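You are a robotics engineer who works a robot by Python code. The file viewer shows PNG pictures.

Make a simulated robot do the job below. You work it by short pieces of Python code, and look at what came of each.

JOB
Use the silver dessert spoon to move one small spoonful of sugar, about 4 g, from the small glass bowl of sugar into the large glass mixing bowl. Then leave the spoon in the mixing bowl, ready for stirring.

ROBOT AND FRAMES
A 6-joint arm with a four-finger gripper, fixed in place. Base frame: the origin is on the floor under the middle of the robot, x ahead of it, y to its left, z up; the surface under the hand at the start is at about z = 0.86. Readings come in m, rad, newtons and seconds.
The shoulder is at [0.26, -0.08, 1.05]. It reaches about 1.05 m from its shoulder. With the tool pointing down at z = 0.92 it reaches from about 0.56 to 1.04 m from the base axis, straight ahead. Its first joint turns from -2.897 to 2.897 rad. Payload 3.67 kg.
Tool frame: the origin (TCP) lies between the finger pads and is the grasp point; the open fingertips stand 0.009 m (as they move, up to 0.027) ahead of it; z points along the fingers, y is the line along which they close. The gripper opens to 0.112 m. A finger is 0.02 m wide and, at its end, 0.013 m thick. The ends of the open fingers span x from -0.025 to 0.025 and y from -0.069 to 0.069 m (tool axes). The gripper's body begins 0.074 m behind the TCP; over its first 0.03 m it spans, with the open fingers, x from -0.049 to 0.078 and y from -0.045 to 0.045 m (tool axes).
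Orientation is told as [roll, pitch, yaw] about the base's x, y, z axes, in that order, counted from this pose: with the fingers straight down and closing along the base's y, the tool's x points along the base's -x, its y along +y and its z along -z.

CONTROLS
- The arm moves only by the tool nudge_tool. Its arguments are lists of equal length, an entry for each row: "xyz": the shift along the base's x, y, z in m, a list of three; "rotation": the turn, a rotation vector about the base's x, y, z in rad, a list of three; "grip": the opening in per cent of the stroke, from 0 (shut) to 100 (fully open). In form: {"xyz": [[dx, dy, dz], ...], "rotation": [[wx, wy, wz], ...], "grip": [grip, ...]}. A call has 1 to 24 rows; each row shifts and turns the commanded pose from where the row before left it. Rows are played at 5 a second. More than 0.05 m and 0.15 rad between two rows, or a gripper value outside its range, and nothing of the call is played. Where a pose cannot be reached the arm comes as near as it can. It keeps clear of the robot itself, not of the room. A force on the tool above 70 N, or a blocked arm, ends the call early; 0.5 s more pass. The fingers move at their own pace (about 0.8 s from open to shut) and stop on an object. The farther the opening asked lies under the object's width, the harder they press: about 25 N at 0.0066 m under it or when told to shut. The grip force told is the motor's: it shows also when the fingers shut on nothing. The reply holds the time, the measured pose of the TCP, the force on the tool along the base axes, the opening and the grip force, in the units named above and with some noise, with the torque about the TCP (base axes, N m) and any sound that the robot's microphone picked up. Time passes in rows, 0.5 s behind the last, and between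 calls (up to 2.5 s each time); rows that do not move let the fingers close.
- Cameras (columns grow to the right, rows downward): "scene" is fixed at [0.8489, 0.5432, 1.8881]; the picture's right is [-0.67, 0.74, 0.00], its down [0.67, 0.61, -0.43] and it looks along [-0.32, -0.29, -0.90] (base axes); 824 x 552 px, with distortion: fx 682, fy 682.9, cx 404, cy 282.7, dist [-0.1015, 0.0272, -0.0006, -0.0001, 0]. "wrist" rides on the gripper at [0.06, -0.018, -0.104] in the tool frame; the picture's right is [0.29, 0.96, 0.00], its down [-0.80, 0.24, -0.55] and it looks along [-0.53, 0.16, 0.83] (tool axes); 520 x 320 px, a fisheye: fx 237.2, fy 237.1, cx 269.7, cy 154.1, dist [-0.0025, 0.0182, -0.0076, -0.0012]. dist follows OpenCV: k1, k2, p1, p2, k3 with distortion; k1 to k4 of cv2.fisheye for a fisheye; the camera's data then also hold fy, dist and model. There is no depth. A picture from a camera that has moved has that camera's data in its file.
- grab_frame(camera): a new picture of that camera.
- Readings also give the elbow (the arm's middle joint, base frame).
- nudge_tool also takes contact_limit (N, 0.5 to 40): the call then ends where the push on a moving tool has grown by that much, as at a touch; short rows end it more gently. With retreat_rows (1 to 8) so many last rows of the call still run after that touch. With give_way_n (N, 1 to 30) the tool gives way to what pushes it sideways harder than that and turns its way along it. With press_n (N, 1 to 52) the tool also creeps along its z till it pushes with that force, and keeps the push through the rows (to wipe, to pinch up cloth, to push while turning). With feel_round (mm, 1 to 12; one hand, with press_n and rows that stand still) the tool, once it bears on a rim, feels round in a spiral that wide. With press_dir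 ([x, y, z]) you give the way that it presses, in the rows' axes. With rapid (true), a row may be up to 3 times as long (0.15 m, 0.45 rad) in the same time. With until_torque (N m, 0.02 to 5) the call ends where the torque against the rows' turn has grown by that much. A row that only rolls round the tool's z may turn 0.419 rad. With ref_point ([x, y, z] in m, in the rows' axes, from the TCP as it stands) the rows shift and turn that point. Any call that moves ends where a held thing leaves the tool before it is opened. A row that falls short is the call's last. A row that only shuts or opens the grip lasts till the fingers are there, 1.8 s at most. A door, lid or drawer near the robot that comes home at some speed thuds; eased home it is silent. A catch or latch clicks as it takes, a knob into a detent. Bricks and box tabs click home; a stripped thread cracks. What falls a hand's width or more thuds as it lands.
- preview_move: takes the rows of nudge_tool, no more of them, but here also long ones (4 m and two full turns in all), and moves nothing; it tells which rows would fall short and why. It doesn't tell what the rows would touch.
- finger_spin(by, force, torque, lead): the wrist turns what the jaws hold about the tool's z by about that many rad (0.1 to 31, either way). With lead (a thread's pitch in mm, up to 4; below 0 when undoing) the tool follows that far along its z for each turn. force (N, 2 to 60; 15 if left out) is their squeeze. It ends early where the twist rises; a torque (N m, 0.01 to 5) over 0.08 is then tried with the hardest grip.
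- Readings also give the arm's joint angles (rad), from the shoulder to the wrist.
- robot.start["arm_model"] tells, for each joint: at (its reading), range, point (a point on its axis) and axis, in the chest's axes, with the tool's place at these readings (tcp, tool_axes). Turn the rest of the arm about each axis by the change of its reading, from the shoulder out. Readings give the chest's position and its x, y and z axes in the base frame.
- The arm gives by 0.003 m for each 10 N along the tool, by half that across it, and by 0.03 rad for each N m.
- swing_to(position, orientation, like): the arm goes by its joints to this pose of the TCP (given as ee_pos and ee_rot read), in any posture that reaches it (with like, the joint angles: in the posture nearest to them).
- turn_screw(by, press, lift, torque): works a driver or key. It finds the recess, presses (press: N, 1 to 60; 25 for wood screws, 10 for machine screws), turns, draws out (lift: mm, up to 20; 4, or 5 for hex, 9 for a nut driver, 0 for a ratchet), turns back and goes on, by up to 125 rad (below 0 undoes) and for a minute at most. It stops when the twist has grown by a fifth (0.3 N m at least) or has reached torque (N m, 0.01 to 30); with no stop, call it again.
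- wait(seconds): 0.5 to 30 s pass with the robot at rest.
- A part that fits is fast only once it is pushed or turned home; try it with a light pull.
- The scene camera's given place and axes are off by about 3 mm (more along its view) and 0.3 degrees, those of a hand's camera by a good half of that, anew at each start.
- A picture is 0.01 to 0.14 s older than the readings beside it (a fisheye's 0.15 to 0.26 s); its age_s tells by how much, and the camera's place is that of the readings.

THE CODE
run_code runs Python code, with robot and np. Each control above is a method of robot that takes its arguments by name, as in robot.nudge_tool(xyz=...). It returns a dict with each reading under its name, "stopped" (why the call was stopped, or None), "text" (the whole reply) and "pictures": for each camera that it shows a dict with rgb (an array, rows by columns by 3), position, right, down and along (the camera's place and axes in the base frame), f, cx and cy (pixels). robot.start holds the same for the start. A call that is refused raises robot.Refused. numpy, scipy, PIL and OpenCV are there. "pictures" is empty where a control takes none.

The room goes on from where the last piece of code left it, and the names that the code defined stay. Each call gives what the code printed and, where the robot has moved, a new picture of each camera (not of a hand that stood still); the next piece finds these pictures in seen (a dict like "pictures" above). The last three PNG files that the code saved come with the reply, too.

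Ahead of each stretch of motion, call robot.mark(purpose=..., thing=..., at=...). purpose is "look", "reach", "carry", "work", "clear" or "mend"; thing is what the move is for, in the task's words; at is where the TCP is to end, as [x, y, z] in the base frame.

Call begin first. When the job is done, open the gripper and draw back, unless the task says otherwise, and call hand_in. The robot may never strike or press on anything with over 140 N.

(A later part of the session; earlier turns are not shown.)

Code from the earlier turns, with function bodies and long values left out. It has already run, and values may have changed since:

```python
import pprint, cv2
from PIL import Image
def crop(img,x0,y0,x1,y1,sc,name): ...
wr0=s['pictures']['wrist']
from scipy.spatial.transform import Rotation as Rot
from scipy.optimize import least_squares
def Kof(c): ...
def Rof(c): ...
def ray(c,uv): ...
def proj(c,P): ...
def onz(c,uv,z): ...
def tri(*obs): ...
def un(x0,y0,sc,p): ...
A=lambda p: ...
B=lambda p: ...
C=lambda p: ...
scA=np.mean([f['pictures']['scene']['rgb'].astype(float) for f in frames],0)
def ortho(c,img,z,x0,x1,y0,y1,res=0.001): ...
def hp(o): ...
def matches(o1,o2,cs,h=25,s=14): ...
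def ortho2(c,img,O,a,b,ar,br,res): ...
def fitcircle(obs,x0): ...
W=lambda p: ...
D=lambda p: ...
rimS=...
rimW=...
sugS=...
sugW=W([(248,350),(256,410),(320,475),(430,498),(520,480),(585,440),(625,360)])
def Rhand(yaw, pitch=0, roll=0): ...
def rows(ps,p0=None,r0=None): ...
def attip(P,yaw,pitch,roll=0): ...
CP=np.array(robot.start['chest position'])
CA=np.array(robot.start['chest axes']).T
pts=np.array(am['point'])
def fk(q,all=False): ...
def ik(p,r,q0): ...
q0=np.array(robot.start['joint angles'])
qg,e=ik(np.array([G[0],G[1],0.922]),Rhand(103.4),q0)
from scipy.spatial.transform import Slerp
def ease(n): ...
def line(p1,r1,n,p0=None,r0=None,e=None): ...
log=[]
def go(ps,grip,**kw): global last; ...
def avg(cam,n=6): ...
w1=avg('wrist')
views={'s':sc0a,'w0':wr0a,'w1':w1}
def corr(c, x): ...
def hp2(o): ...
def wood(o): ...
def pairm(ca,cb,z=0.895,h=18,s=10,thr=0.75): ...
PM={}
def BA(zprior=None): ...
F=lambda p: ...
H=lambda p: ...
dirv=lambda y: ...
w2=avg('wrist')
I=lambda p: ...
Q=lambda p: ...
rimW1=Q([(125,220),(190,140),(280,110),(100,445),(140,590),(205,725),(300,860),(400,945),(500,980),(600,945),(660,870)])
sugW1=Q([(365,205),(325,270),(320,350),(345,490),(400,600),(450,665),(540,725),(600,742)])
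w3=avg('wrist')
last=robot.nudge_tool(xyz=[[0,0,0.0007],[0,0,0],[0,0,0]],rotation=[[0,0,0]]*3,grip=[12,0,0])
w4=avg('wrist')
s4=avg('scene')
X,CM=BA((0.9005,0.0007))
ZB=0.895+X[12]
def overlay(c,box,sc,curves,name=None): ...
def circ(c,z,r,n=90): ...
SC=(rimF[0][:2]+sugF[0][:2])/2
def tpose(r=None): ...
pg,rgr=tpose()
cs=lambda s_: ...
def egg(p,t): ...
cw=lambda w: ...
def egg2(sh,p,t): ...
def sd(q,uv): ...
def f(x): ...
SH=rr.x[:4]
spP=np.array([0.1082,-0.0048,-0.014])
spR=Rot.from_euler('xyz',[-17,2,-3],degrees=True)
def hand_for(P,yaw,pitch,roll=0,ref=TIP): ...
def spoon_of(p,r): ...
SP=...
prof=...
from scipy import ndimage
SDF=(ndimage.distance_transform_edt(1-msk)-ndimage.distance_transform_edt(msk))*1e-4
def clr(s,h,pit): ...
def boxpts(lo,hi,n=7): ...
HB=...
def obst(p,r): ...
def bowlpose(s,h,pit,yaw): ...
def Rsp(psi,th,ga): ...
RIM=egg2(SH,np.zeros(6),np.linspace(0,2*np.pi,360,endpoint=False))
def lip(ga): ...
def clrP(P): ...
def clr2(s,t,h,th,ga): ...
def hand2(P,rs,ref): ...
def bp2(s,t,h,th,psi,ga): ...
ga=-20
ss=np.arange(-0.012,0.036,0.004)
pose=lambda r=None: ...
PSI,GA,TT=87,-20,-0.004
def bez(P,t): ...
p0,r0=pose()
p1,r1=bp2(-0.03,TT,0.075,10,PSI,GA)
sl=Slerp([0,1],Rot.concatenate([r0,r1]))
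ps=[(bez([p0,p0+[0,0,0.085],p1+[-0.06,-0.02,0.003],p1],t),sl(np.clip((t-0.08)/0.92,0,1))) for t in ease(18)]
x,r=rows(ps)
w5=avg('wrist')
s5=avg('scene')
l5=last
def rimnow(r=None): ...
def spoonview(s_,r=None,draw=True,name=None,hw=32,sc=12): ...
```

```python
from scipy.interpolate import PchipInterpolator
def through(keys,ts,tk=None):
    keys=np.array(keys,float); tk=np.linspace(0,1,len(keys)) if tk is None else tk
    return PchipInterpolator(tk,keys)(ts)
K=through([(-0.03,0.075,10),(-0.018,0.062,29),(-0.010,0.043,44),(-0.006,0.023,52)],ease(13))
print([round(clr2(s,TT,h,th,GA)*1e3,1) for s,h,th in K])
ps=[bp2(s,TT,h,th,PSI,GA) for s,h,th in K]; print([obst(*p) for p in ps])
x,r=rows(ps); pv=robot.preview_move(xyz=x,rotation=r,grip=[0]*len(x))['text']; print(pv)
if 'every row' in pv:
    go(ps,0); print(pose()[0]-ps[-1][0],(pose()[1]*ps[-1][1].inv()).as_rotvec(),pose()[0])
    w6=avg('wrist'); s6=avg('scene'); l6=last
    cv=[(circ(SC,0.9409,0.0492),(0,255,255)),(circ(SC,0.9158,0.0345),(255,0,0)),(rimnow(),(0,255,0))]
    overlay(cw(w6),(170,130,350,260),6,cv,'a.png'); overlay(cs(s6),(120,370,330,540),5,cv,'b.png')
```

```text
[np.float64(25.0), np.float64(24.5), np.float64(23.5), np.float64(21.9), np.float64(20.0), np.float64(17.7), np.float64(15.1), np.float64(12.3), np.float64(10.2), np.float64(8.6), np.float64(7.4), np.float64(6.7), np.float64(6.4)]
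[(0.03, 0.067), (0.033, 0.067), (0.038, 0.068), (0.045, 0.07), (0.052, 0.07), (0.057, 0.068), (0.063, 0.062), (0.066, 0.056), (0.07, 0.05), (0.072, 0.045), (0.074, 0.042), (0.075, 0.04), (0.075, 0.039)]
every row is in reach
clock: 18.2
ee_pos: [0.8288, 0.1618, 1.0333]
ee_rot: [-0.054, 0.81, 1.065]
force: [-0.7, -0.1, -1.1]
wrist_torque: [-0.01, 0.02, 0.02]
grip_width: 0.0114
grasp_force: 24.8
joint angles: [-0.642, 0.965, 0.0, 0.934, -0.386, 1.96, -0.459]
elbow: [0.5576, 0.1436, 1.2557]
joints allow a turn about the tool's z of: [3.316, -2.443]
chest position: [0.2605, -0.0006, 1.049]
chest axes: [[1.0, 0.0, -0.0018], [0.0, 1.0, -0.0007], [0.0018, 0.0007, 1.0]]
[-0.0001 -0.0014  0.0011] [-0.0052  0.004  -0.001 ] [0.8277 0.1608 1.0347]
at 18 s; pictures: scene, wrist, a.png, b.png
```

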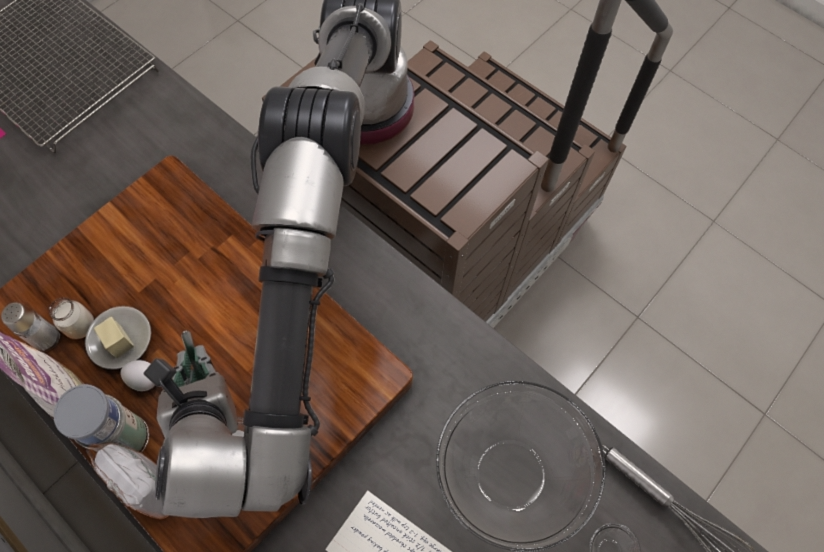

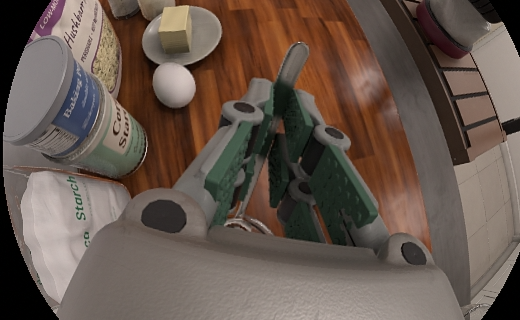

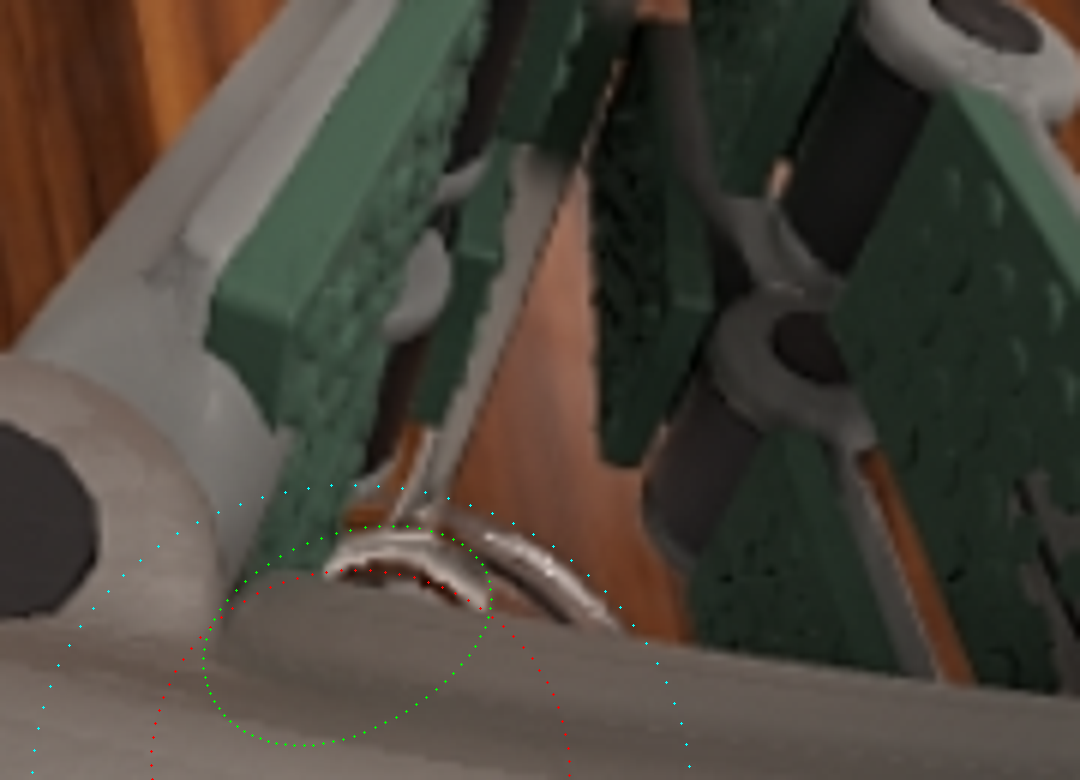

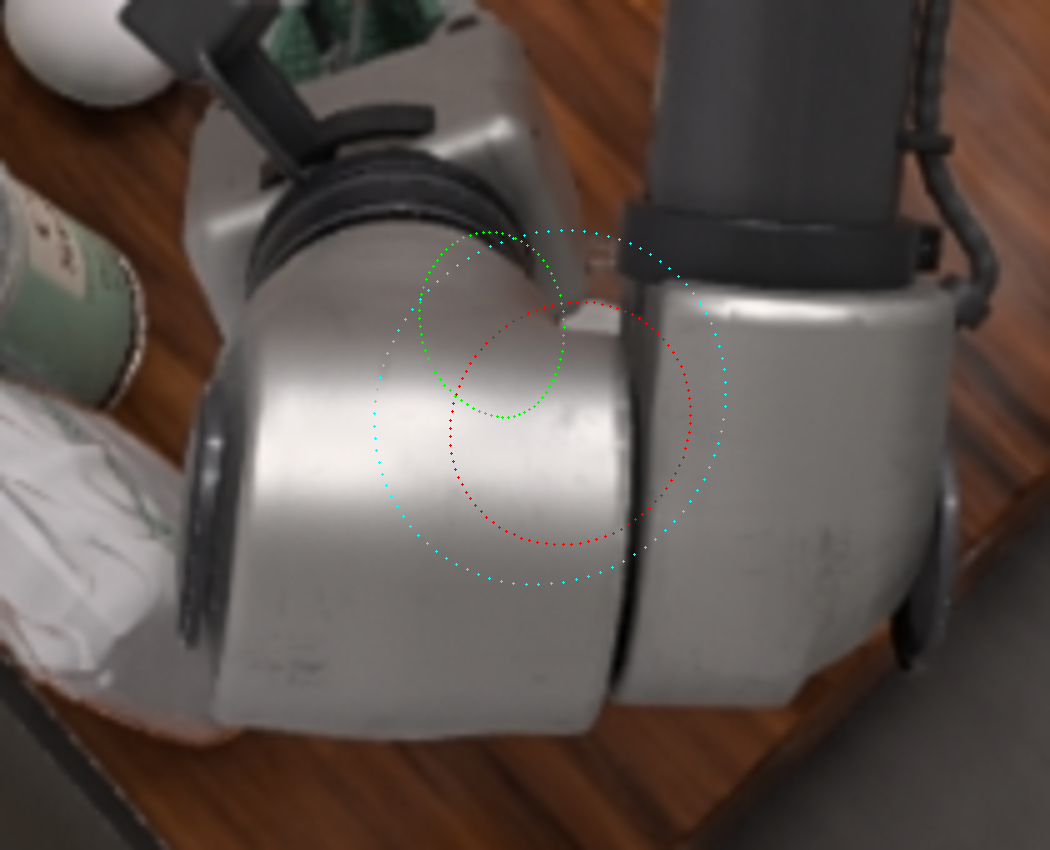

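```python
for nm,w,l in (('0',wr0,robot.start),('1',w1,log[0]),('2',w2,log[1]),('3',w3,log[2]),('5',w5,l5),('6',w6,l6)):
    p,r=tpose(l); print(nm,r.inv().apply(w['position']-p),np.array(l['ee_pos'])-p,(r.inv()*Rot.from_matrix(Rof(w))).as_rotvec(), w['position']-p-r.apply([-0.06,-0.018,0.104]))
print(rgr.inv().apply(w4['position']-pg))
camP=rgr.inv().apply(w4['position']-pg); camR=rgr.inv()*Rot.from_matrix(Rof(w4))
def pose_cam(w):
    r=Rot.from_matrix(Rof(w))*camR.inv(); return w['position']-r.apply(camP),r
def lipstate(p,r):
    c,rs=spoon_of(p,r); L_=c+rs.apply(lip(GA))-np.r_[SC,ZB]; return np.r_[L_@dirv(PSI),L_@dirv(PSI+90),L_[2]],rs.as_euler('ZYZ',degrees=True).round(1)
print(lipstate(*pose()),lipstate(*pose_cam(w6)),lipstate(np.array(last['ee_pos']),Rot.from_euler('xyz',last['ee_rot'])))
for k,w in (('w5',w5),('w6',w6)):
    views[k]=w
    for a in ('s','w0','w1','w2','w3'): PM[a,k]=pairm(CM[a],w,ZB)
print({k:len(v) for k,v in PM.items()})
X2,CM2=BA((0.9005,0.0007))
print(fitcircle([(CM2['s'],rimS),(CM2['w1'],rimW1),(CM2['w0'],rimW[[0,6,7,8,9,10,11]]),(CM2['w6'],un(170,130,6,[(380,500),(470,515),(540,545),(590,590),(625,630)]))],[0.87,0.24,0.935,0.048]))
print(fitcircle([(CM2['s'],sugS),(CM2['w1'],sugW1),(CM2['w0'],sugW)],[0.87,0.24,0.915,0.034]))
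```

```text
0 [-0.0602 -0.0183  0.1047] [0.001  0.0007 0.0007] [1.6227 2.1783 0.6615] [-0.0002 -0.0003  0.0007]
1 [-0.0594 -0.0171  0.1044] [ 0.0002  0.0001 -0.0003] [1.6193 2.1781 0.6582] [-0.001   0.0004  0.0004]
2 [-0.0587 -0.0178  0.1046] [-0.0006 -0.0011 -0.0001] [1.6199 2.1778 0.6602] [-0.0006  0.0012  0.0006]
3 [-0.059  -0.0169  0.1041] [ 0.0007 -0.0007 -0.    ] [1.6233 2.1754 0.6588] [-0.0014  0.0006  0.0001]
5 [-0.0605 -0.0186  0.1036] [ 0.002  -0.0003 -0.    ] [1.6216 2.1788 0.6582] [ 0.0003 -0.0007 -0.0005]
6 [-0.0586 -0.0176  0.1041] [ 0.0011  0.001  -0.0014] [1.6193 2.1809 0.6605] [ 0.0001  0.0011 -0.001 ]
[-0.0595 -0.0176  0.1039]
(array([-0.008 , -0.0037,  0.0236]), array([ 86.8,  52.3, -19.7])) (array([-0.007 , -0.0039,  0.0231]), array([ 86.7,  52.2, -19.7])) (array([-0.007 , -0.0047,  0.0221]), array([ 86.6,  52.3, -19.6]))
{('s', 'w0'): 198, ('s', 'w1'): 28, ('w0', 'w1'): 70, ('s', 'w2'): 61, ('w0', 'w2'): 95, ('w1', 'w2'): 60, ('s', 'w3'): 57, ('w0', 'w3'): 85, ('w1', 'w3'): 53, ('w2', 'w3'): 82, ('s', 'w5'): 9, ('w0', 'w5'): 9, ('w1', 'w5'): 0, ('w2', 'w5'): 0, ('w3', 'w5'): 0, ('s', 'w6'): 50, ('w0', 'w6'): 22, ('w1', 'w6'): 0, ('w2', 'w6'): 2, ('w3', 'w6'): 0}
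x [ 0.0028 -0.0036 -0.0002 -0.0039  0.0018 -0.0005  0.0001 -0.0002 -0.0016
  0.001   0.0009  0.0022  0.0051 -0.      0.0001 -0.0001 -0.001  -0.0004
 -0.0004 -0.0003 -0.0002  0.0004  0.0012  0.0012 -0.0002 -0.0001  0.0005
 -0.0003  0.0008 -0.0023  0.0001  0.     -0.0002 -0.0001  0.0004  0.0003
 -0.0007  0.0012 -0.0001 -0.      0.0005  0.0035  0.0007 -0.      0.0001
  0.0001 -0.0016 -0.0008  0.0018] 
zb 0.9001362835228315 0.0006205660456932918 rms 0.2277626074512082
(array([0.8697, 0.2408, 0.9408, 0.0492]), np.float64(0.0029530247140221247))
(array([0.8689, 0.2395, 0.9157, 0.0346]), np.float64(0.0010682519102971771))
at 18 s; pictures: none, as the robot has not moved
```

```python
SC=np.array([0.8686,0.2402])
keys=[(-0.007,0.023,52),(-0.003,0.013,52),(0.001,0.0072,50),(0.007,0.0068,44),(0.013,0.0072,38.5),(0.018,0.0078,34.5),(0.0225,0.009,31),(0.026,0.012,27),(0.029,0.017,22),(0.031,0.026,16),(0.031,0.040,9.5),(0.030,0.056,3.5),(0.030,0.066,0)]
K=through(keys,np.arange(1,25)/24)
print([round(float(clr2(s,TT,h,th,GA))*1e3,1) for s,h,th in K])
ps=[bp2(s,TT,h,th,PSI,GA) for s,h,th in K]; print(np.min([obst(*p) for p in ps],0))
x,r=rows(ps,*pose_cam(w6)); pv=robot.preview_move(xyz=x,rotation=r,grip=[0]*len(x))['text']; print(pv)
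if 'every row' in pv:
    robot.mark(purpose='work',thing='scoop a small spoonful of sugar from the small glass bowl',at=[float(a) for a in ps[-1][0]])
    last=robot.nudge_tool(xyz=x,rotation=r,grip=[0]*24,contact_limit=4); print(last['text'])
    w7=avg('wrist'); s7=avg('scene'); l7=last
    print(lipstate(*pose()),lipstate(*pose_cam(w7)))
    print(spoonview(s7,name='a.png',hw=55,sc=9)[1])
    Image.fromarray(np.hstack([overlay(w,(205,30,325,240),5,[]) for w in (w5,w7)])).save('b.png')
```

```text
[4.8, 4.9, 4.8, 2.6, 2.2, 1.9, 1.8, 1.9, 1.9, 2.0, 2.3, 2.5, 2.5, 2.9, 3.0, 2.7, 3.1, 4.3, 6.7, 9.9, 14.0, 17.9, 20.8, 23.0]
[0.029 0.028]
every row is in reach
clock: 24.3
ee_pos: [0.8289, 0.1407, 0.9767]
ee_rot: [0.296, -0.055, 1.211]
force: [-0.2, -0.9, -0.2]
wrist_torque: [-0.06, 0.02, -0.01]
grip_width: 0.0114
grasp_force: 24.5
joint angles: [-0.389, 0.696, 0.0, 1.333, 0.248, 1.306, -0.918]
elbow: [0.5379, 0.0331, 1.351]
joints allow a turn about the tool's z of: [3.84, -2.094]
chest position: [0.2604, -0.0011, 1.049]
chest axes: [[1.0, 0.0, -0.0018], [0.0, 1.0, -0.0003], [0.0018, 0.0003, 1.0]]
(array([ 0.0305, -0.004 ,  0.0669]), array([-73.1,   0.3, 140.2])) (array([ 0.0298, -0.0043,  0.0662]), array([-49. ,   0.3, 116. ]))
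[172 391]
at 24 s; pictures: scene, wrist, a.png, b.png
```

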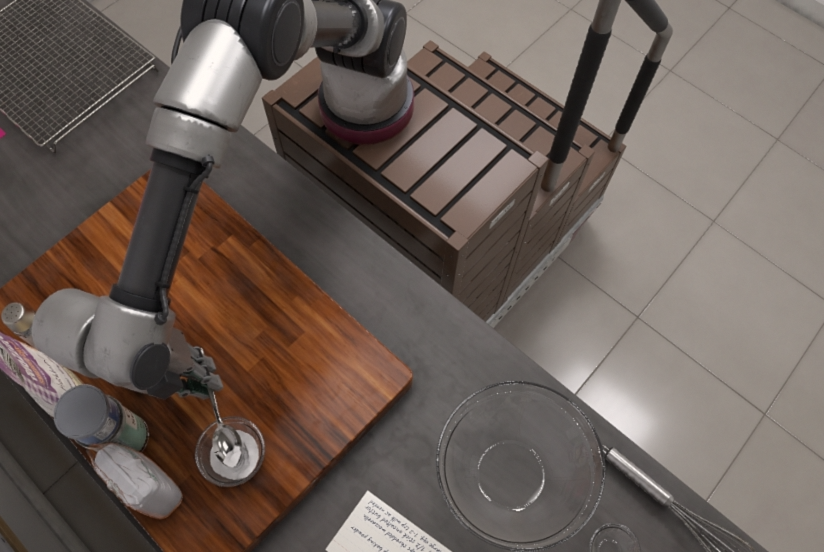

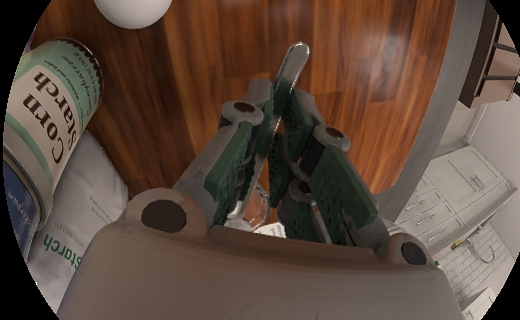

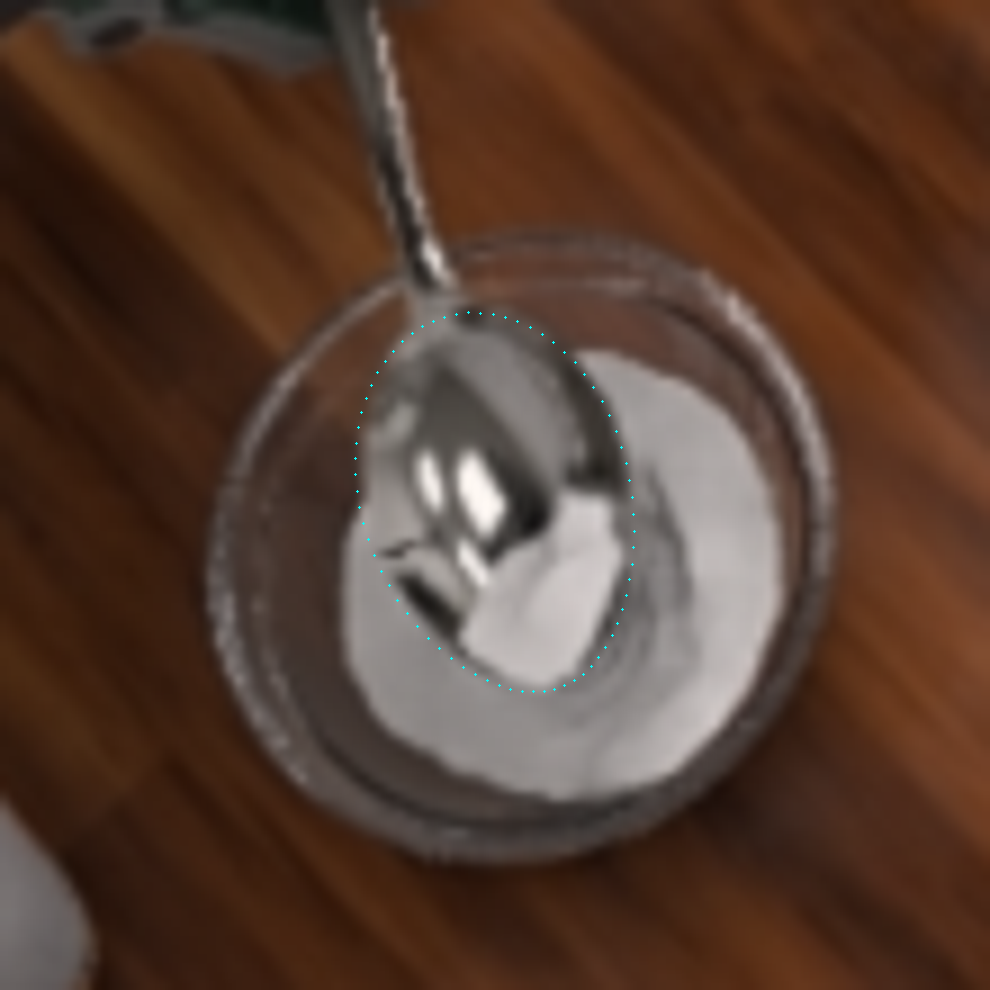

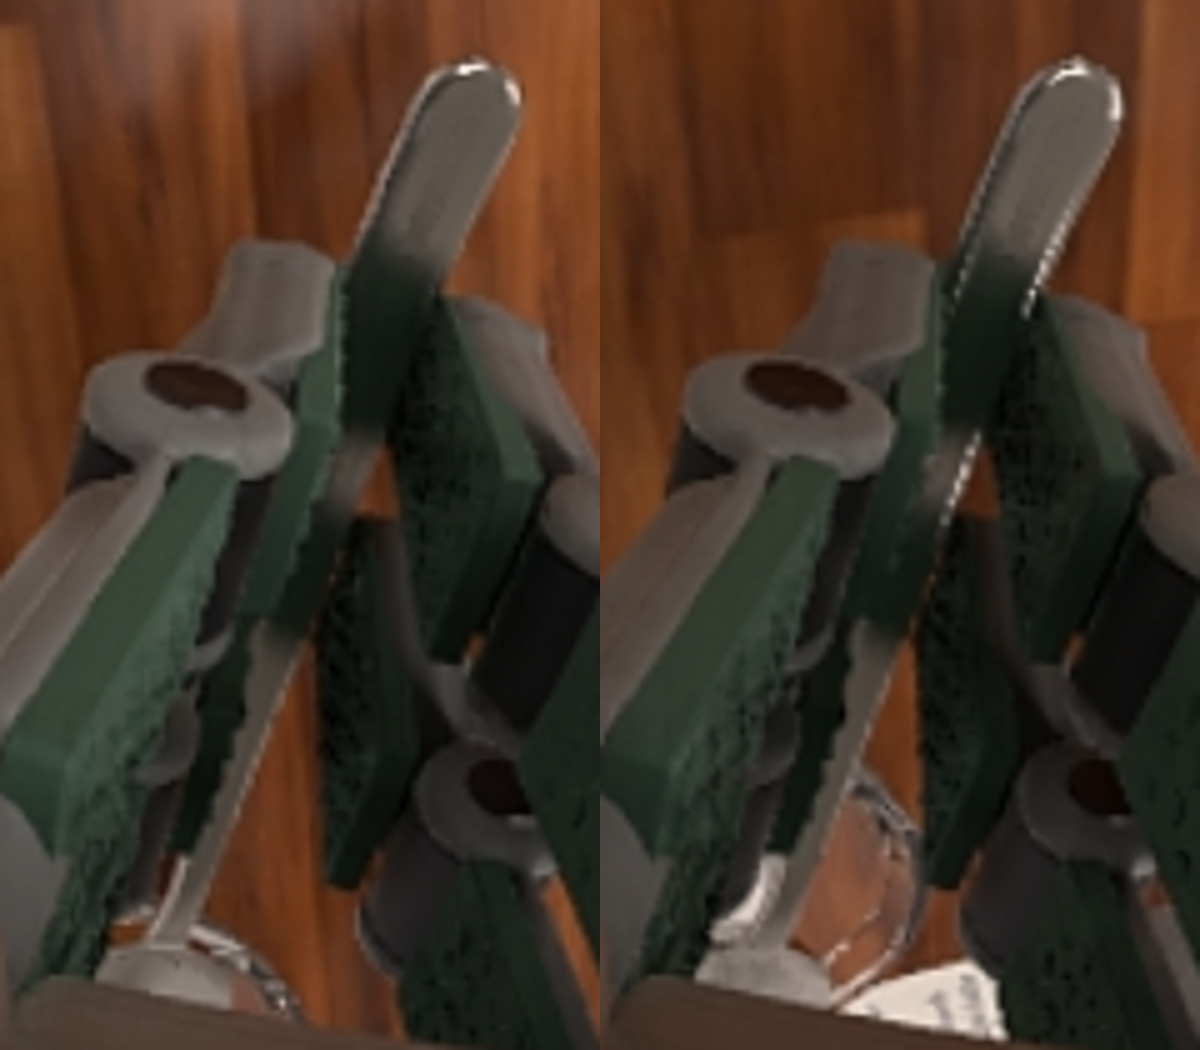

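```python
s7=avg('scene',24)
def enh(img,box,sc,lo=90,hi=220):
    x0,y0,x1,y1=box; g=img[y0:y1,x0:x1].mean(2).astype(np.float32)
    g=cv2.resize(g,None,fx=sc,fy=sc,interpolation=cv2.INTER_LANCZOS4); return ((g-lo)/(hi-lo)*255).clip(0,255).astype(np.uint8)
Image.fromarray(enh(s7['rgb'],(200,418,268,486),15)).save('a.png')
c,rs=spoon_of(*pose_cam(w7)); ax=rs.as_matrix()
o=ortho2(CM['s'],s7['rgb'],c,ax[:,0],-ax[:,1],(-0.04,0.04),(-0.03,0.03),0.0001).copy()
for k in range(0,800,100): cv2.line(o,(k,295),(k,305),(0,255,255),1)
for k in range(0,600,100): cv2.line(o,(395,k),(405,k),(0,255,255),1)
Image.fromarray(o).save('b.png')
print(rs.inv().apply(CM['s']['position']-c))
```

```text
[0.2718 0.1432 0.9188]
at 24 s; pictures: a.png, b.png
```

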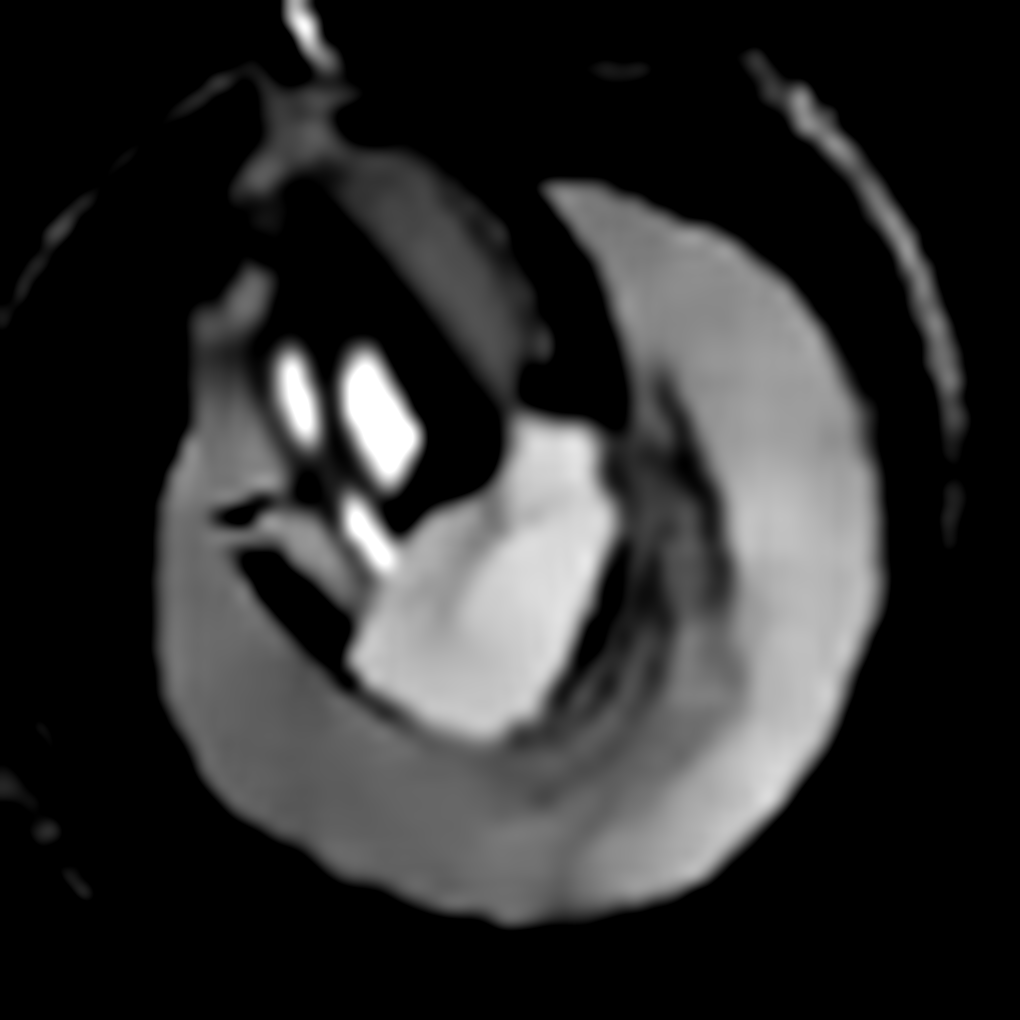

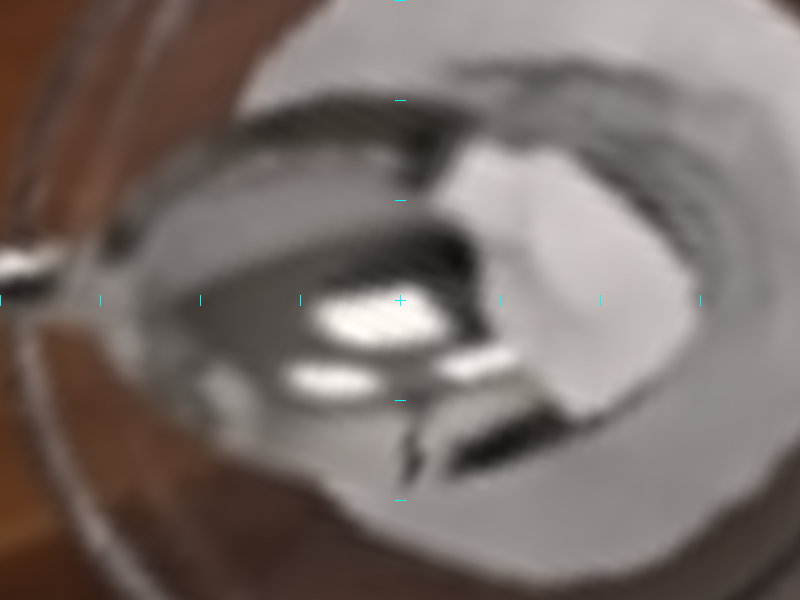

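```python
d_=dirv(PSI); n_=dirv(PSI+90)
ims=[]
for im in (scA,s7['rgb']):
    o=ortho2(CM['s'],im,np.r_[SC,0.9158],d_,-n_,(-0.065,0.055),(-0.055,0.055),0.0002).copy()
    cv2.circle(o,(325,275),172,(255,0,0),1); ims.append(o)
Image.fromarray(np.hstack(ims)).save('a.png')
# rim shift
yy,xx=np.mgrid[405:500,185:280]; Pz=onz(CM['s'],np.c_[xx.ravel(),yy.ravel()].astype(float),0.94); rad=np.linalg.norm(Pz[:,:2]-SC,axis=1).reshape(xx.shape)
m=(rad>0.0445)&(rad<0.051)&~((xx<228)&(yy<432))
g=lambda im:(lambda a:a-cv2.GaussianBlur(a,(0,0),2))(np.log(im.mean(2)+5)[405:500,185:280].astype(np.float32))
a,b=g(scA),g(s7['rgb'])
rr=least_squares(lambda p:(ndimage.shift(a,p[:2],order=3)*p[2]-b)[m],[0.1,0.1,1],diff_step=1e-2); print('rim shift rows, cols',rr.x)
import os; print(os.cpu_count())
try:
    import numba; print('numba')
except Exception as e: print(e)
import time
```

```text
rim shift rows, cols [0.0255 0.017  1.0348]
2
No module named 'numba'
at 24 s; pictures: a.png
```

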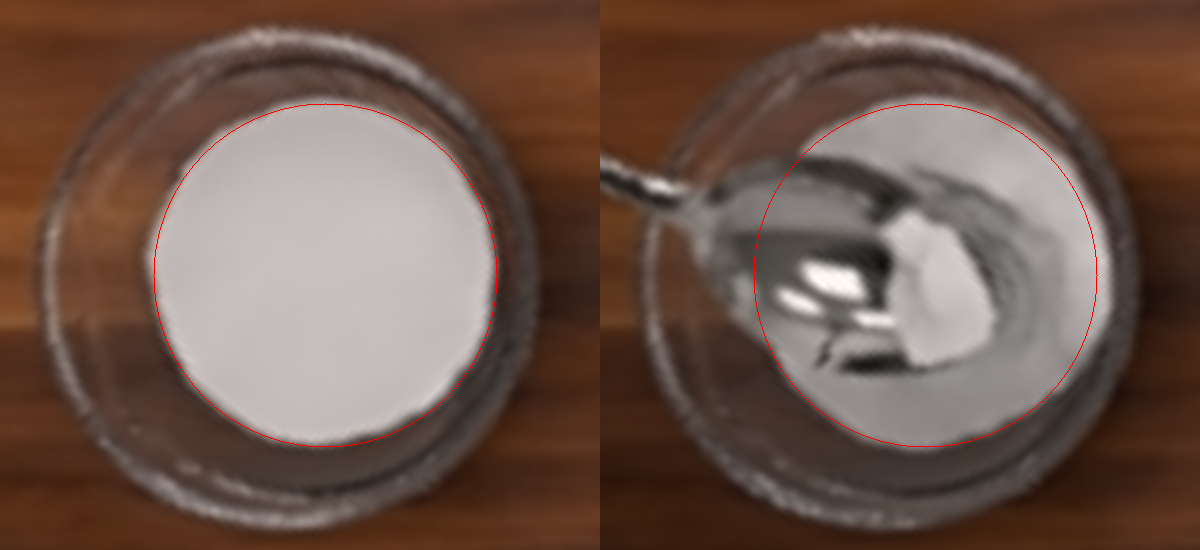

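```python
DX=0.002; gs=np.arange(-0.05,0.0501,DX); GS,GT=np.meshgrid(gs,gs,indexing='ij'); GR=np.hypot(GS,GT)
FL=np.interp(GR,prof[:10,0],prof[:10,1],right=0.2)
AI,BI,DI=0.0298,0.0194,0.0115
def spoon_surface(c,Rm):
    o=np.stack([GS-c[0],GT-c[1],np.full_like(GS,-c[2])],-1)@Rm; d=Rm[2]
    a=DI*((d[0]/AI)**2+(d[1]/BI)**2); b=2*DI*(o[...,0]*d[0]/AI**2+o[...,1]*d[1]/BI**2)-d[2]; cc=DI*((o[...,0]/AI)**2+(o[...,1]/BI)**2-1)-o[...,2]
    disc=b*b-4*a*cc; z=2*cc/(-b+np.sqrt(np.maximum(disc,1e-12)))
    cov=(disc>0)&(o[...,2]+z*d[2]<=0)
    return z,cov
NB=[(1,0),(-1,0),(0,1),(0,-1),(1,1),(-1,-1),(1,-1),(-1,1)]
sh=lambda a,d:np.roll(a,(-d[0],-d[1]),(0,1))
def relax(Hb,Ts,zs,cov,mu,it):
    for _ in range(it):
        mx=0
        for d in NB:
            nd=(-d[0],-d[1]); lim=mu*DX*np.hypot(*d); cn=sh(cov,d)
            Sf=np.where(cov,zs+Ts,Hb); av=np.where(cov,Ts,Hb-FL)
            f=np.minimum(np.maximum(Sf-sh(Sf,d)-lim,0)*0.5,av)*(cov|cn); dl=sh(f,nd)-f
            Ts+=dl*cov; Hb+=dl*~cov; mx=max(mx,f.max())
            cap=np.where(cov,np.maximum(zs-0.001-Hb,0),1)
            f=np.minimum(np.minimum(np.maximum(Hb-sh(Hb,d)-lim,0)*0.5,Hb-FL),sh(cap,d)); Hb+=sh(f,nd)-f; mx=max(mx,f.max())
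        if mx<4e-5: break
def simrun(state,poses,adv=1.0,mu=0.67,it=12):
    Hb,Ts,cprev=state[0].copy(),state[1].copy(),state[2]; acc=np.zeros(2)
    for c,Rm in poses:
        ref=c+Rm@np.array([0.012,0,-0.006])
        if cprev is not None: acc+=(ref-cprev)[:2]*(adv if ref[2]<0.022 else 1)
        cprev=ref; k=np.round(acc/DX).astype(int); acc-=k*DX; Ts=np.roll(Ts,tuple(k),(0,1))
        zs,cov=spoon_surface(c,Rm)
        Hb+=Ts*~cov; Ts*=cov
        cut=np.where(cov,np.maximum(Hb-np.maximum(zs-0.001,FL),0),0); Hb-=cut; Ts+=cut
        relax(Hb,Ts,zs,cov,mu,it)
    return Hb,Ts,cprev,zs,cov
def simposes(K,ga=GA,t=TT,psi=0):
    o=[];lp=lip(ga)
    for s,h,th in K:
        r=Rsp(psi,th,ga); o.append((s*dirv(psi)+t*dirv(psi+90)+[0,0,h]-r.apply(lp),r.as_matrix()))
    return o
vol=lambda T:T.sum()*DX*DX*1e6
st0=(np.maximum(FL,0.0157),np.zeros_like(FL),None); print('total mL',vol(st0[0]-FL))
def pic(st):
    a=cv2.applyColorMap(((st[0]*(st[0]-FL>1e-4))/0.03*255).clip(0,255).astype(np.uint8).T[::-1],cv2.COLORMAP_JET)[...,::-1]
    b=cv2.applyColorMap((st[1]/0.012*255).clip(0,255).astype(np.uint8).T[::-1],cv2.COLORMAP_JET)[...,::-1].copy(); b[(st[1]<3e-4).T[::-1]]=90; b[~st[4].T[::-1]]=0
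    return cv2.resize(np.vstack([a,b]),None,fx=6,fy=6,interpolation=cv2.INTER_NEAREST)
K1=through(keys,np.linspace(0,1,90)); ims=[]
for adv,mu in ((1,0.6),(1,0.75),(1,0.95),(0,0.7)):
    t0=time.time(); st=simrun(st0,simposes(K1),adv,mu); ims.append(pic(st)); print(adv,mu,'mL',vol(st[1]).round(2),'area',(st[1]>3e-4).sum()*4,'far wall',(st[0]*(st[0]-FL>1e-4)).max().round(4),time.time()-t0)
Image.fromarray(np.hstack(ims)).save('a.png')
```

```text
total mL 29.836351862661832
1 0.6 mL 2.01 area 548 far wall 0.0233 0.8736999034881592
1 0.75 mL 1.94 area 492 far wall 0.0246 0.817218542098999
1 0.95 mL 1.85 area 432 far wall 0.0262 0.7871119976043701
0 0.7 mL 6.26 area 1112 far wall 0.0176 0.5646793842315674
at 24 s; pictures: a.png
```

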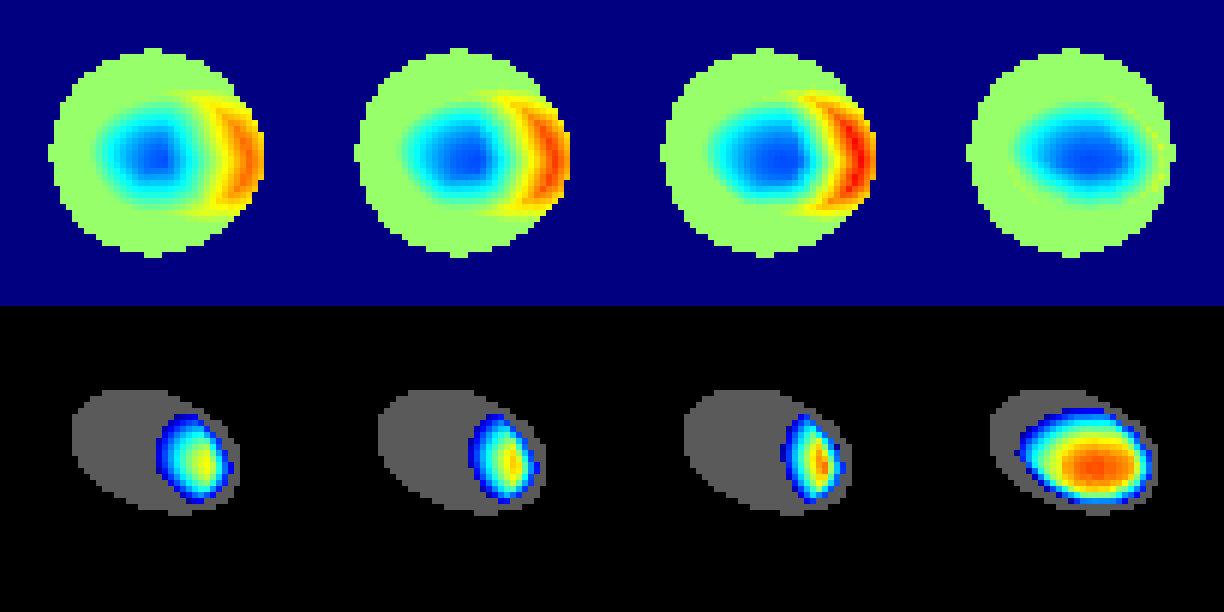

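```python
MU=0.68
st1=simrun(st0,simposes(K1),1,MU)
def dense(keys,step=0.0012):
    keys=np.array(keys,float); w=np.array([1,1,0.0005]+[0.0004]*(keys.shape[1]-3)); L_=np.linalg.norm(np.diff(keys,axis=0)*w,axis=1)
    ts=np.concatenate([i+np.arange(n)/n for i,n in enumerate(np.clip(np.ceil(L_/step),1,12).astype(int))]+[[len(keys)-1]])/(len(keys)-1)
    return through(keys,ts)
tail=[(0.0285,0.0125,25),(0.032,0.0165,21.5),(0.034,0.022,17),(0.034,0.032,11),(0.032,0.05,3),(0.03,0.066,0)]
cands={
'low':[(0.03,0.066,0),(0.015,0.035,25),(0.010,0.013,35),(0.013,0.0075,35),(0.02,0.008,31),(0.025,0.0098,27.5)]+tail,
'back+low':[(0.03,0.066,0),(0.03,0.1,-25),(0.015,0.05,10),(0.015,0.035,25),(0.010,0.013,35),(0.013,0.0075,35),(0.02,0.008,31),(0.025,0.0098,27.5)]+tail,
'back35+low':[(0.03,0.066,0),(0.03,0.1,-35),(0.015,0.05,10),(0.015,0.035,25),(0.010,0.013,35),(0.013,0.0075,35),(0.02,0.008,31),(0.025,0.0098,27.5)]+tail,
'long':[(0.03,0.066,0),(0.0,0.04,35),(-0.007,0.02,52),(-0.003,0.007,52),(0.005,0.0065,42),(0.013,0.0072,35),(0.02,0.008,31),(0.025,0.0098,27.5)]+tail,
}
ims=[]
for k,ky in cands.items():
    K=dense(ky); st=simrun(st1,simposes(K),1,MU); ims.append(pic(st)); st_2=simrun(st,simposes(K),1,MU)
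    print(k,round(min(clr2(s,TT,h,th,GA) for s,h,th in K)*1e3,1),vol(st[1]).round(2),(st[1]>3e-4).sum()*4,'again',vol(st_2[1]).round(2))
Image.fromarray(np.hstack(ims)).save('a.png')
```

```text
low 1.6 2.28 576 again 2.3
back+low 1.6 2.74 744 again 3.04
back35+low 1.6 2.91 792 again 3.32
long 1.4 2.35 552 again 2.27
at 24 s; pictures: a.png
```

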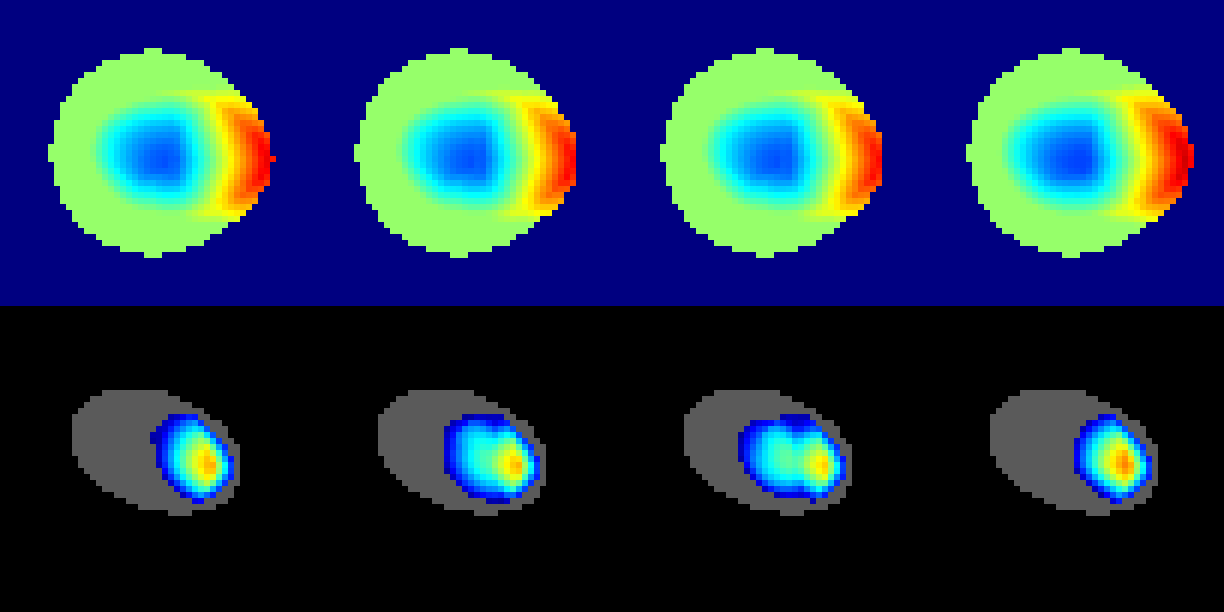

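```python
import shutil; print(shutil.which('gcc'),shutil.which('cc'),shutil.which('clang'))
def simrun(state,poses,adv=1.0,mu=MU,it=10):
    Hb,Ts,cprev=state[0].copy(),state[1].copy(),state[2]; acc=np.zeros(2); pc=state[4] if len(state)>4 else np.zeros_like(FL,bool)
    for c,Rm in poses:
        zs,cov=spoon_surface(c,Rm)
        if cprev is not None and Ts.max()>0:
            # carry the load with the spoon (resample only once it has moved by about a cell)
            c0,R0_,z0=cprev; m=Ts>0; P=np.c_[GS[m],GT[m],z0[m]+Ts[m]/2]; Pn=(P-c0)@R0_@Rm.T+c
            if np.average(np.linalg.norm((Pn-P)[:,:2],axis=1),weights=Ts[m])>0.8*DX:
                w=Ts[m]; Ts=np.zeros_like(Ts); ij=(Pn[:,:2]+0.05)/DX; i0=np.floor(ij).astype(int); fr=np.clip((ij-i0-0.5)*1.8+0.5,0,1)
                for a in (0,1):
                    for b in (0,1): np.add.at(Ts,((i0[:,0]+a).clip(0,50),(i0[:,1]+b).clip(0,50)),w*(fr[:,0] if a else 1-fr[:,0])*(fr[:,1] if b else 1-fr[:,1]))
                cprev=(c,Rm,zs)
        else: cprev=(c,Rm,zs)
        Hb+=Ts*~cov; Ts*=cov
        cut=np.where(cov,np.maximum(Hb-np.maximum(zs-0.001,FL),0),0); Hb-=cut
        loc=np.stack([GS-c[0],GT-c[1],zs-c[2]],-1)@Rm; edge=(loc[...,2]>-0.0035)&~pc
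        Ts+=cut*edge; pr=cut*~edge
        if pr.max()>0:
            idx=ndimage.distance_transform_edt(cov,return_distances=False,return_indices=True); np.add.at(Hb,(idx[0].ravel(),idx[1].ravel()),pr.ravel())
        relax(Hb,Ts,zs,cov,mu,it); pc=cov
    return Hb,Ts,cprev,zs,cov
st1=simrun(st0,simposes(K1)); print(vol(st1[1]),(st1[1]>3e-4).sum()*4,(st1[0]*(st1[0]-FL>1e-4)).max())
# general poses: spoon-bowl centre (s,t), extra height, heading (relative to PSI), pitch, roll; height found from the clearance
rr_=np.linspace(0,0.06,601); 
def offs(mg): return np.array([ (np.where(SDF[:,int(round((r+0.02)*1e4))]<mg)[0].max())*1e-4-0.02 for r in rr_])
OFF=offs(0.0013)
def zmin(s,t,r):
    P=r.apply(SP); return (np.interp(np.hypot(P[:,0]+s,P[:,1]+t),rr_,OFF)-P[:,2]).max()
def gpath(keys,step=0.0017):
    keys=np.array(keys,float); w=np.array([1,1,0.3,0.0004,0.0005,0.0003]); L_=np.linalg.norm(np.diff(keys,axis=0)*w,axis=1)
    ts=np.concatenate([i+np.arange(n)/n for i,n in enumerate(np.clip(np.ceil(L_/step),1,14).astype(int))]+[[len(keys)-1]])/(len(keys)-1)
    o=[]
    for s,t,dz,y,p,ro in through(keys,ts):
        r=Rhand(y,p,ro); o.append((np.array([s,t,zmin(s,t,r)+dz]),r.as_matrix()))
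    return o
def rotk(keys,y):
    return [tuple((k[0]*dirv(y)+k[1]*dirv(y+90))[:2])+(k[2],y+k[3],k[4],k[5]) for k in keys]
ims=[pic(st1)]
for y in (-20,-50,-75):
  for ro in (-25,-45):
    ky=[(0,0,0.012,-20,0,0)]+rotk([(-0.004,-0.008,0.018,0,30,ro),(-0.004,-0.008,0,0,31,ro),(-0.002,0.004,0,0,29,ro),(0.0,0.014,0,0,27,ro*0.8),(0.003,0.016,0,0,22,ro*0.3),(0.005,0.017,0,0,16,10),(0.003,0.01,0.012,0,0,0)],y)
    t0=time.time(); st=simrun(st1,gpath(ky)); ims.append(pic(st)); print(y,ro,vol(st[1]).round(2),(st[1]>3e-4).sum()*4,time.time()-t0)
Image.fromarray(np.hstack(ims)).save('a.png')
```

```text
None None None
1.8294696819963412 520 0.023997696388539554
-20 -25 2.74 636 0.5016839504241943
-20 -45 2.91 688 0.5629451274871826
-50 -25 2.91 668 0.49172163009643555
-50 -45 3.12 704 0.5364770889282227
-75 -25 2.63 644 0.5308647155761719
-75 -45 3.04 692 0.5262682437896729
at 24 s; pictures: none, as the robot has not moved
```

```python
FP=spR.inv().apply(np.vstack([boxpts((-0.025,-0.02,-0.029),(0.028,0.02,0.02),5)])-spP)   # finger points in the spoon's frame
SPall=np.vstack([SP,FP])
def zmin(s,t,r):
    P=r.apply(SPall); return (np.interp(np.hypot(P[:,0]+s,P[:,1]+t),rr_,OFF)-P[:,2]).max()
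RW=Rhand(PSI)
def tohand(c,Rm):
    return hand2(np.r_[SC,ZB]+RW.apply(c),RW*Rot.from_matrix(Rm),np.zeros(3))
SHO=CP+CA@pts[1]; L1=np.linalg.norm(pts[3]-pts[1])
P_=fk(q0,True)[2]; L2=np.linalg.norm(P_[4]-P_[2]); print(L1,L2)
def j5of(p,r):
    up=r.apply([0,0,1]); Wp=p+up*0.2378; d=Wp-SHO; D_=np.linalg.norm(d); hz=np.hypot(d[0],d[1])
    if D_>L1+L2-0.005: return 3
    el=np.arctan2(d[2],hz)-np.arccos((D_**2+L2**2-L1**2)/(2*D_*L2))-np.arcsin(0.04/L2)
    return np.arccos(-up@np.r_[d[:2]/hz*np.cos(el),np.sin(el)])
print([(round(j5of(*tpose(l)),3),l['joint angles'][5]) for l in (l5,l6,l7)])
def cons(path):
    hs=[tohand(*p) for p in path[::4]]
    return max(j5of(*h) for h in hs),min(min(obst(*h)) for h in hs)
ims=[]
for y in (-45,-70,-95):
  for ro,ro2 in ((-45,30),(-45,45),(35,-45)):
    g=-np.sign(ro)
    ky=[(0,0,0.012,-20,0,0)]+rotk([(-0.004,-0.008*g,0.018,0,30,ro),(-0.004,-0.008*g,0,0,31,ro),(-0.002,0.004*g,0,0,29,ro),(0.0,0.014*g,0,0,27,ro*0.8),(0.003,0.016*g,0,0,22,ro*0.3),(0.003,0.013*g,0,0,22,ro2*0.7),(-0.001,0.0,0,0,27,ro2),(0.0,-0.014*g,0,0,26,ro2*0.8),(0.003,-0.016*g,0,0,20,ro2*0.3),(0.003,-0.01*g,0.012,0,0,0)],y)
    pa=gpath(ky); st=simrun(st1,pa); ims.append(pic(st)); print(y,ro,ro2,vol(st[1]).round(2),(st[1]>3e-4).sum()*4,cons(pa))
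Image.fromarray(np.hstack(ims[::2])).save('a.png')
```

```text
0.42588399829061435 0.38439342235065804
[(np.float64(1.386), 1.389), (np.float64(1.995), 1.96), (np.float64(1.287), 1.306)]
-45 -45 30 3.55 732 (np.float64(1.8276763698474283), 0.0)
-45 -45 45 2.92 636 (np.float64(1.887307485607372), 0.0)
-45 35 -45 2.98 644 (np.float64(1.9005377141432986), 0.0)
-70 -45 30 3.53 784 (np.float64(1.7941811751753711), 0.0)
-70 -45 45 3.03 688 (np.float64(1.7941811751753711), 0.0)
-70 35 -45 3.1 676 (np.float64(1.7019526271472822), 0.0)
-95 -45 30 3.34 740 (np.float64(1.9936035750364227), 0.023)
-95 -45 45 3.07 668 (np.float64(1.9936035750364227), 0.023)
-95 35 -45 3.24 716 (np.float64(1.914196343564334), 0.019)
at 24 s; pictures: a.png
```

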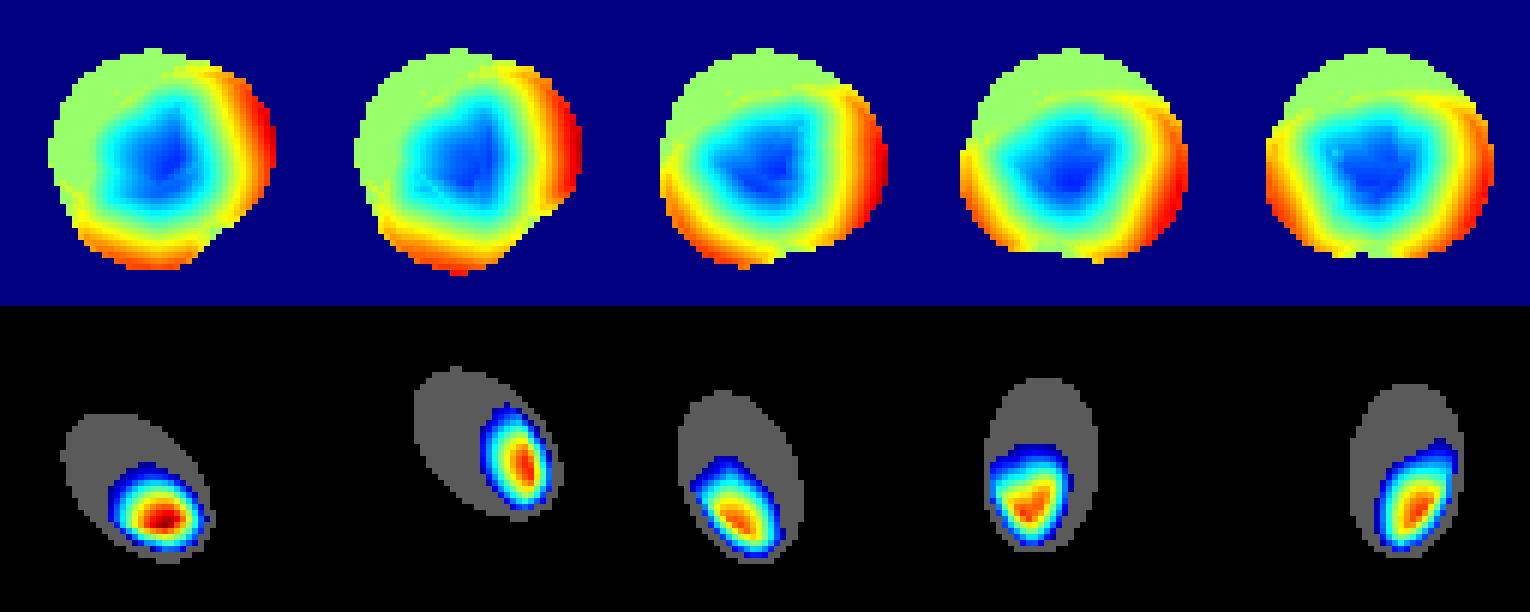

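```python
class CMA:
    def __init__(s,x0,sc,lam=16):
        s.m=np.zeros(len(x0)); s.x0=np.array(x0,float); s.sc=np.array(sc,float); n=s.n=len(x0); s.lam=lam; mu=s.mu=lam//2
        w=np.log(mu+.5)-np.log(np.arange(1,mu+1)); s.w=w/w.sum(); me=s.me=1/(s.w**2).sum()
        s.cc=(4+me/n)/(n+4+2*me/n); s.cs=(me+2)/(n+me+5); s.c1=4/((n+1.3)**2+me); s.cm=min(1-s.c1,6*(me-2+1/me)/((n+2)**2+me)); s.ds=1+s.cs
        s.pc=np.zeros(n); s.ps=np.zeros(n); s.C=np.eye(n); s.sg=1; s.best=(-9,None); s.g=0
    def step(s,f):
        D,Bm=np.linalg.eigh(s.C); D=np.sqrt(D.clip(1e-12)); Y=(np.random.randn(s.lam,s.n)*D)@Bm.T; Xs=s.x0+(s.m+s.sg*Y)*s.sc
        v=np.array([f(x) for x in Xs]); i=np.argsort(-v)
        if v[i[0]]>s.best[0]: s.best=(v[i[0]],Xs[i[0]])
        Ys=Y[i[:s.mu]]; y=s.w@Ys; s.m+=s.sg*y
        s.ps=(1-s.cs)*s.ps+np.sqrt(s.cs*(2-s.cs)*s.me)*(Bm@((Bm.T@y)/D)); s.pc=(1-s.cc)*s.pc+np.sqrt(s.cc*(2-s.cc)*s.me)*y
        s.C=(1-s.c1-s.cm)*s.C+s.c1*np.outer(s.pc,s.pc)+s.cm*(Ys.T*s.w)@Ys
        s.sg*=np.exp(s.cs/s.ds*(np.linalg.norm(s.ps)/np.sqrt(s.n)-1)); s.g+=1; s.med=np.median(v)
    @property
    def x(s): return s.x0+s.m*s.sc
def mk(x):
    y=x[0]; k=x[1:].reshape(-1,5); ks=[(a,b,0,c,d,e) for a,b,c,d,e in k]
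    f0=ks[0]; l0=ks[-1]
    return rotk([(f0[0],f0[1],0.016,f0[3],f0[4],f0[5])]+ks+[(l0[0]*0.6,l0[1]*0.6,0.01,l0[3],0,0)],y)
def score(x,st=None):
    ky=mk(x); pa=gpath(ky); j5,ob=cons(pa); k=np.array(ky)
    pen=5*max(0,j5-1.97)+60*max(0,0.015-ob)+0.0015*np.linalg.norm(np.diff(k[:,3:],axis=0),axis=1).sum()+0.002*abs(x[0]+20)
    return vol(simrun(st or st1,pa)[1])-pen
x0=np.r_[-60,np.ravel([(-0.004,-0.008,0,31,-40),(0,0.012,0,27,-36),(0.003,0.016,0,22,-12),(0.003,0.008,0,24,15),(0.003,-0.008,0,24,18),(0.006,-0.012,0,18,5)])]
np.random.seed(0); cm=CMA(x0,np.r_[10,[0.003,0.004,10,4,8]*6])
t0=time.time()
while time.time()-t0<100: cm.step(score)
print(cm.g,cm.med,cm.best[0])
```

```text
9 3.2905926456725916 4.513032761221151
at 24 s; pictures: none, as the robot has not moved
```

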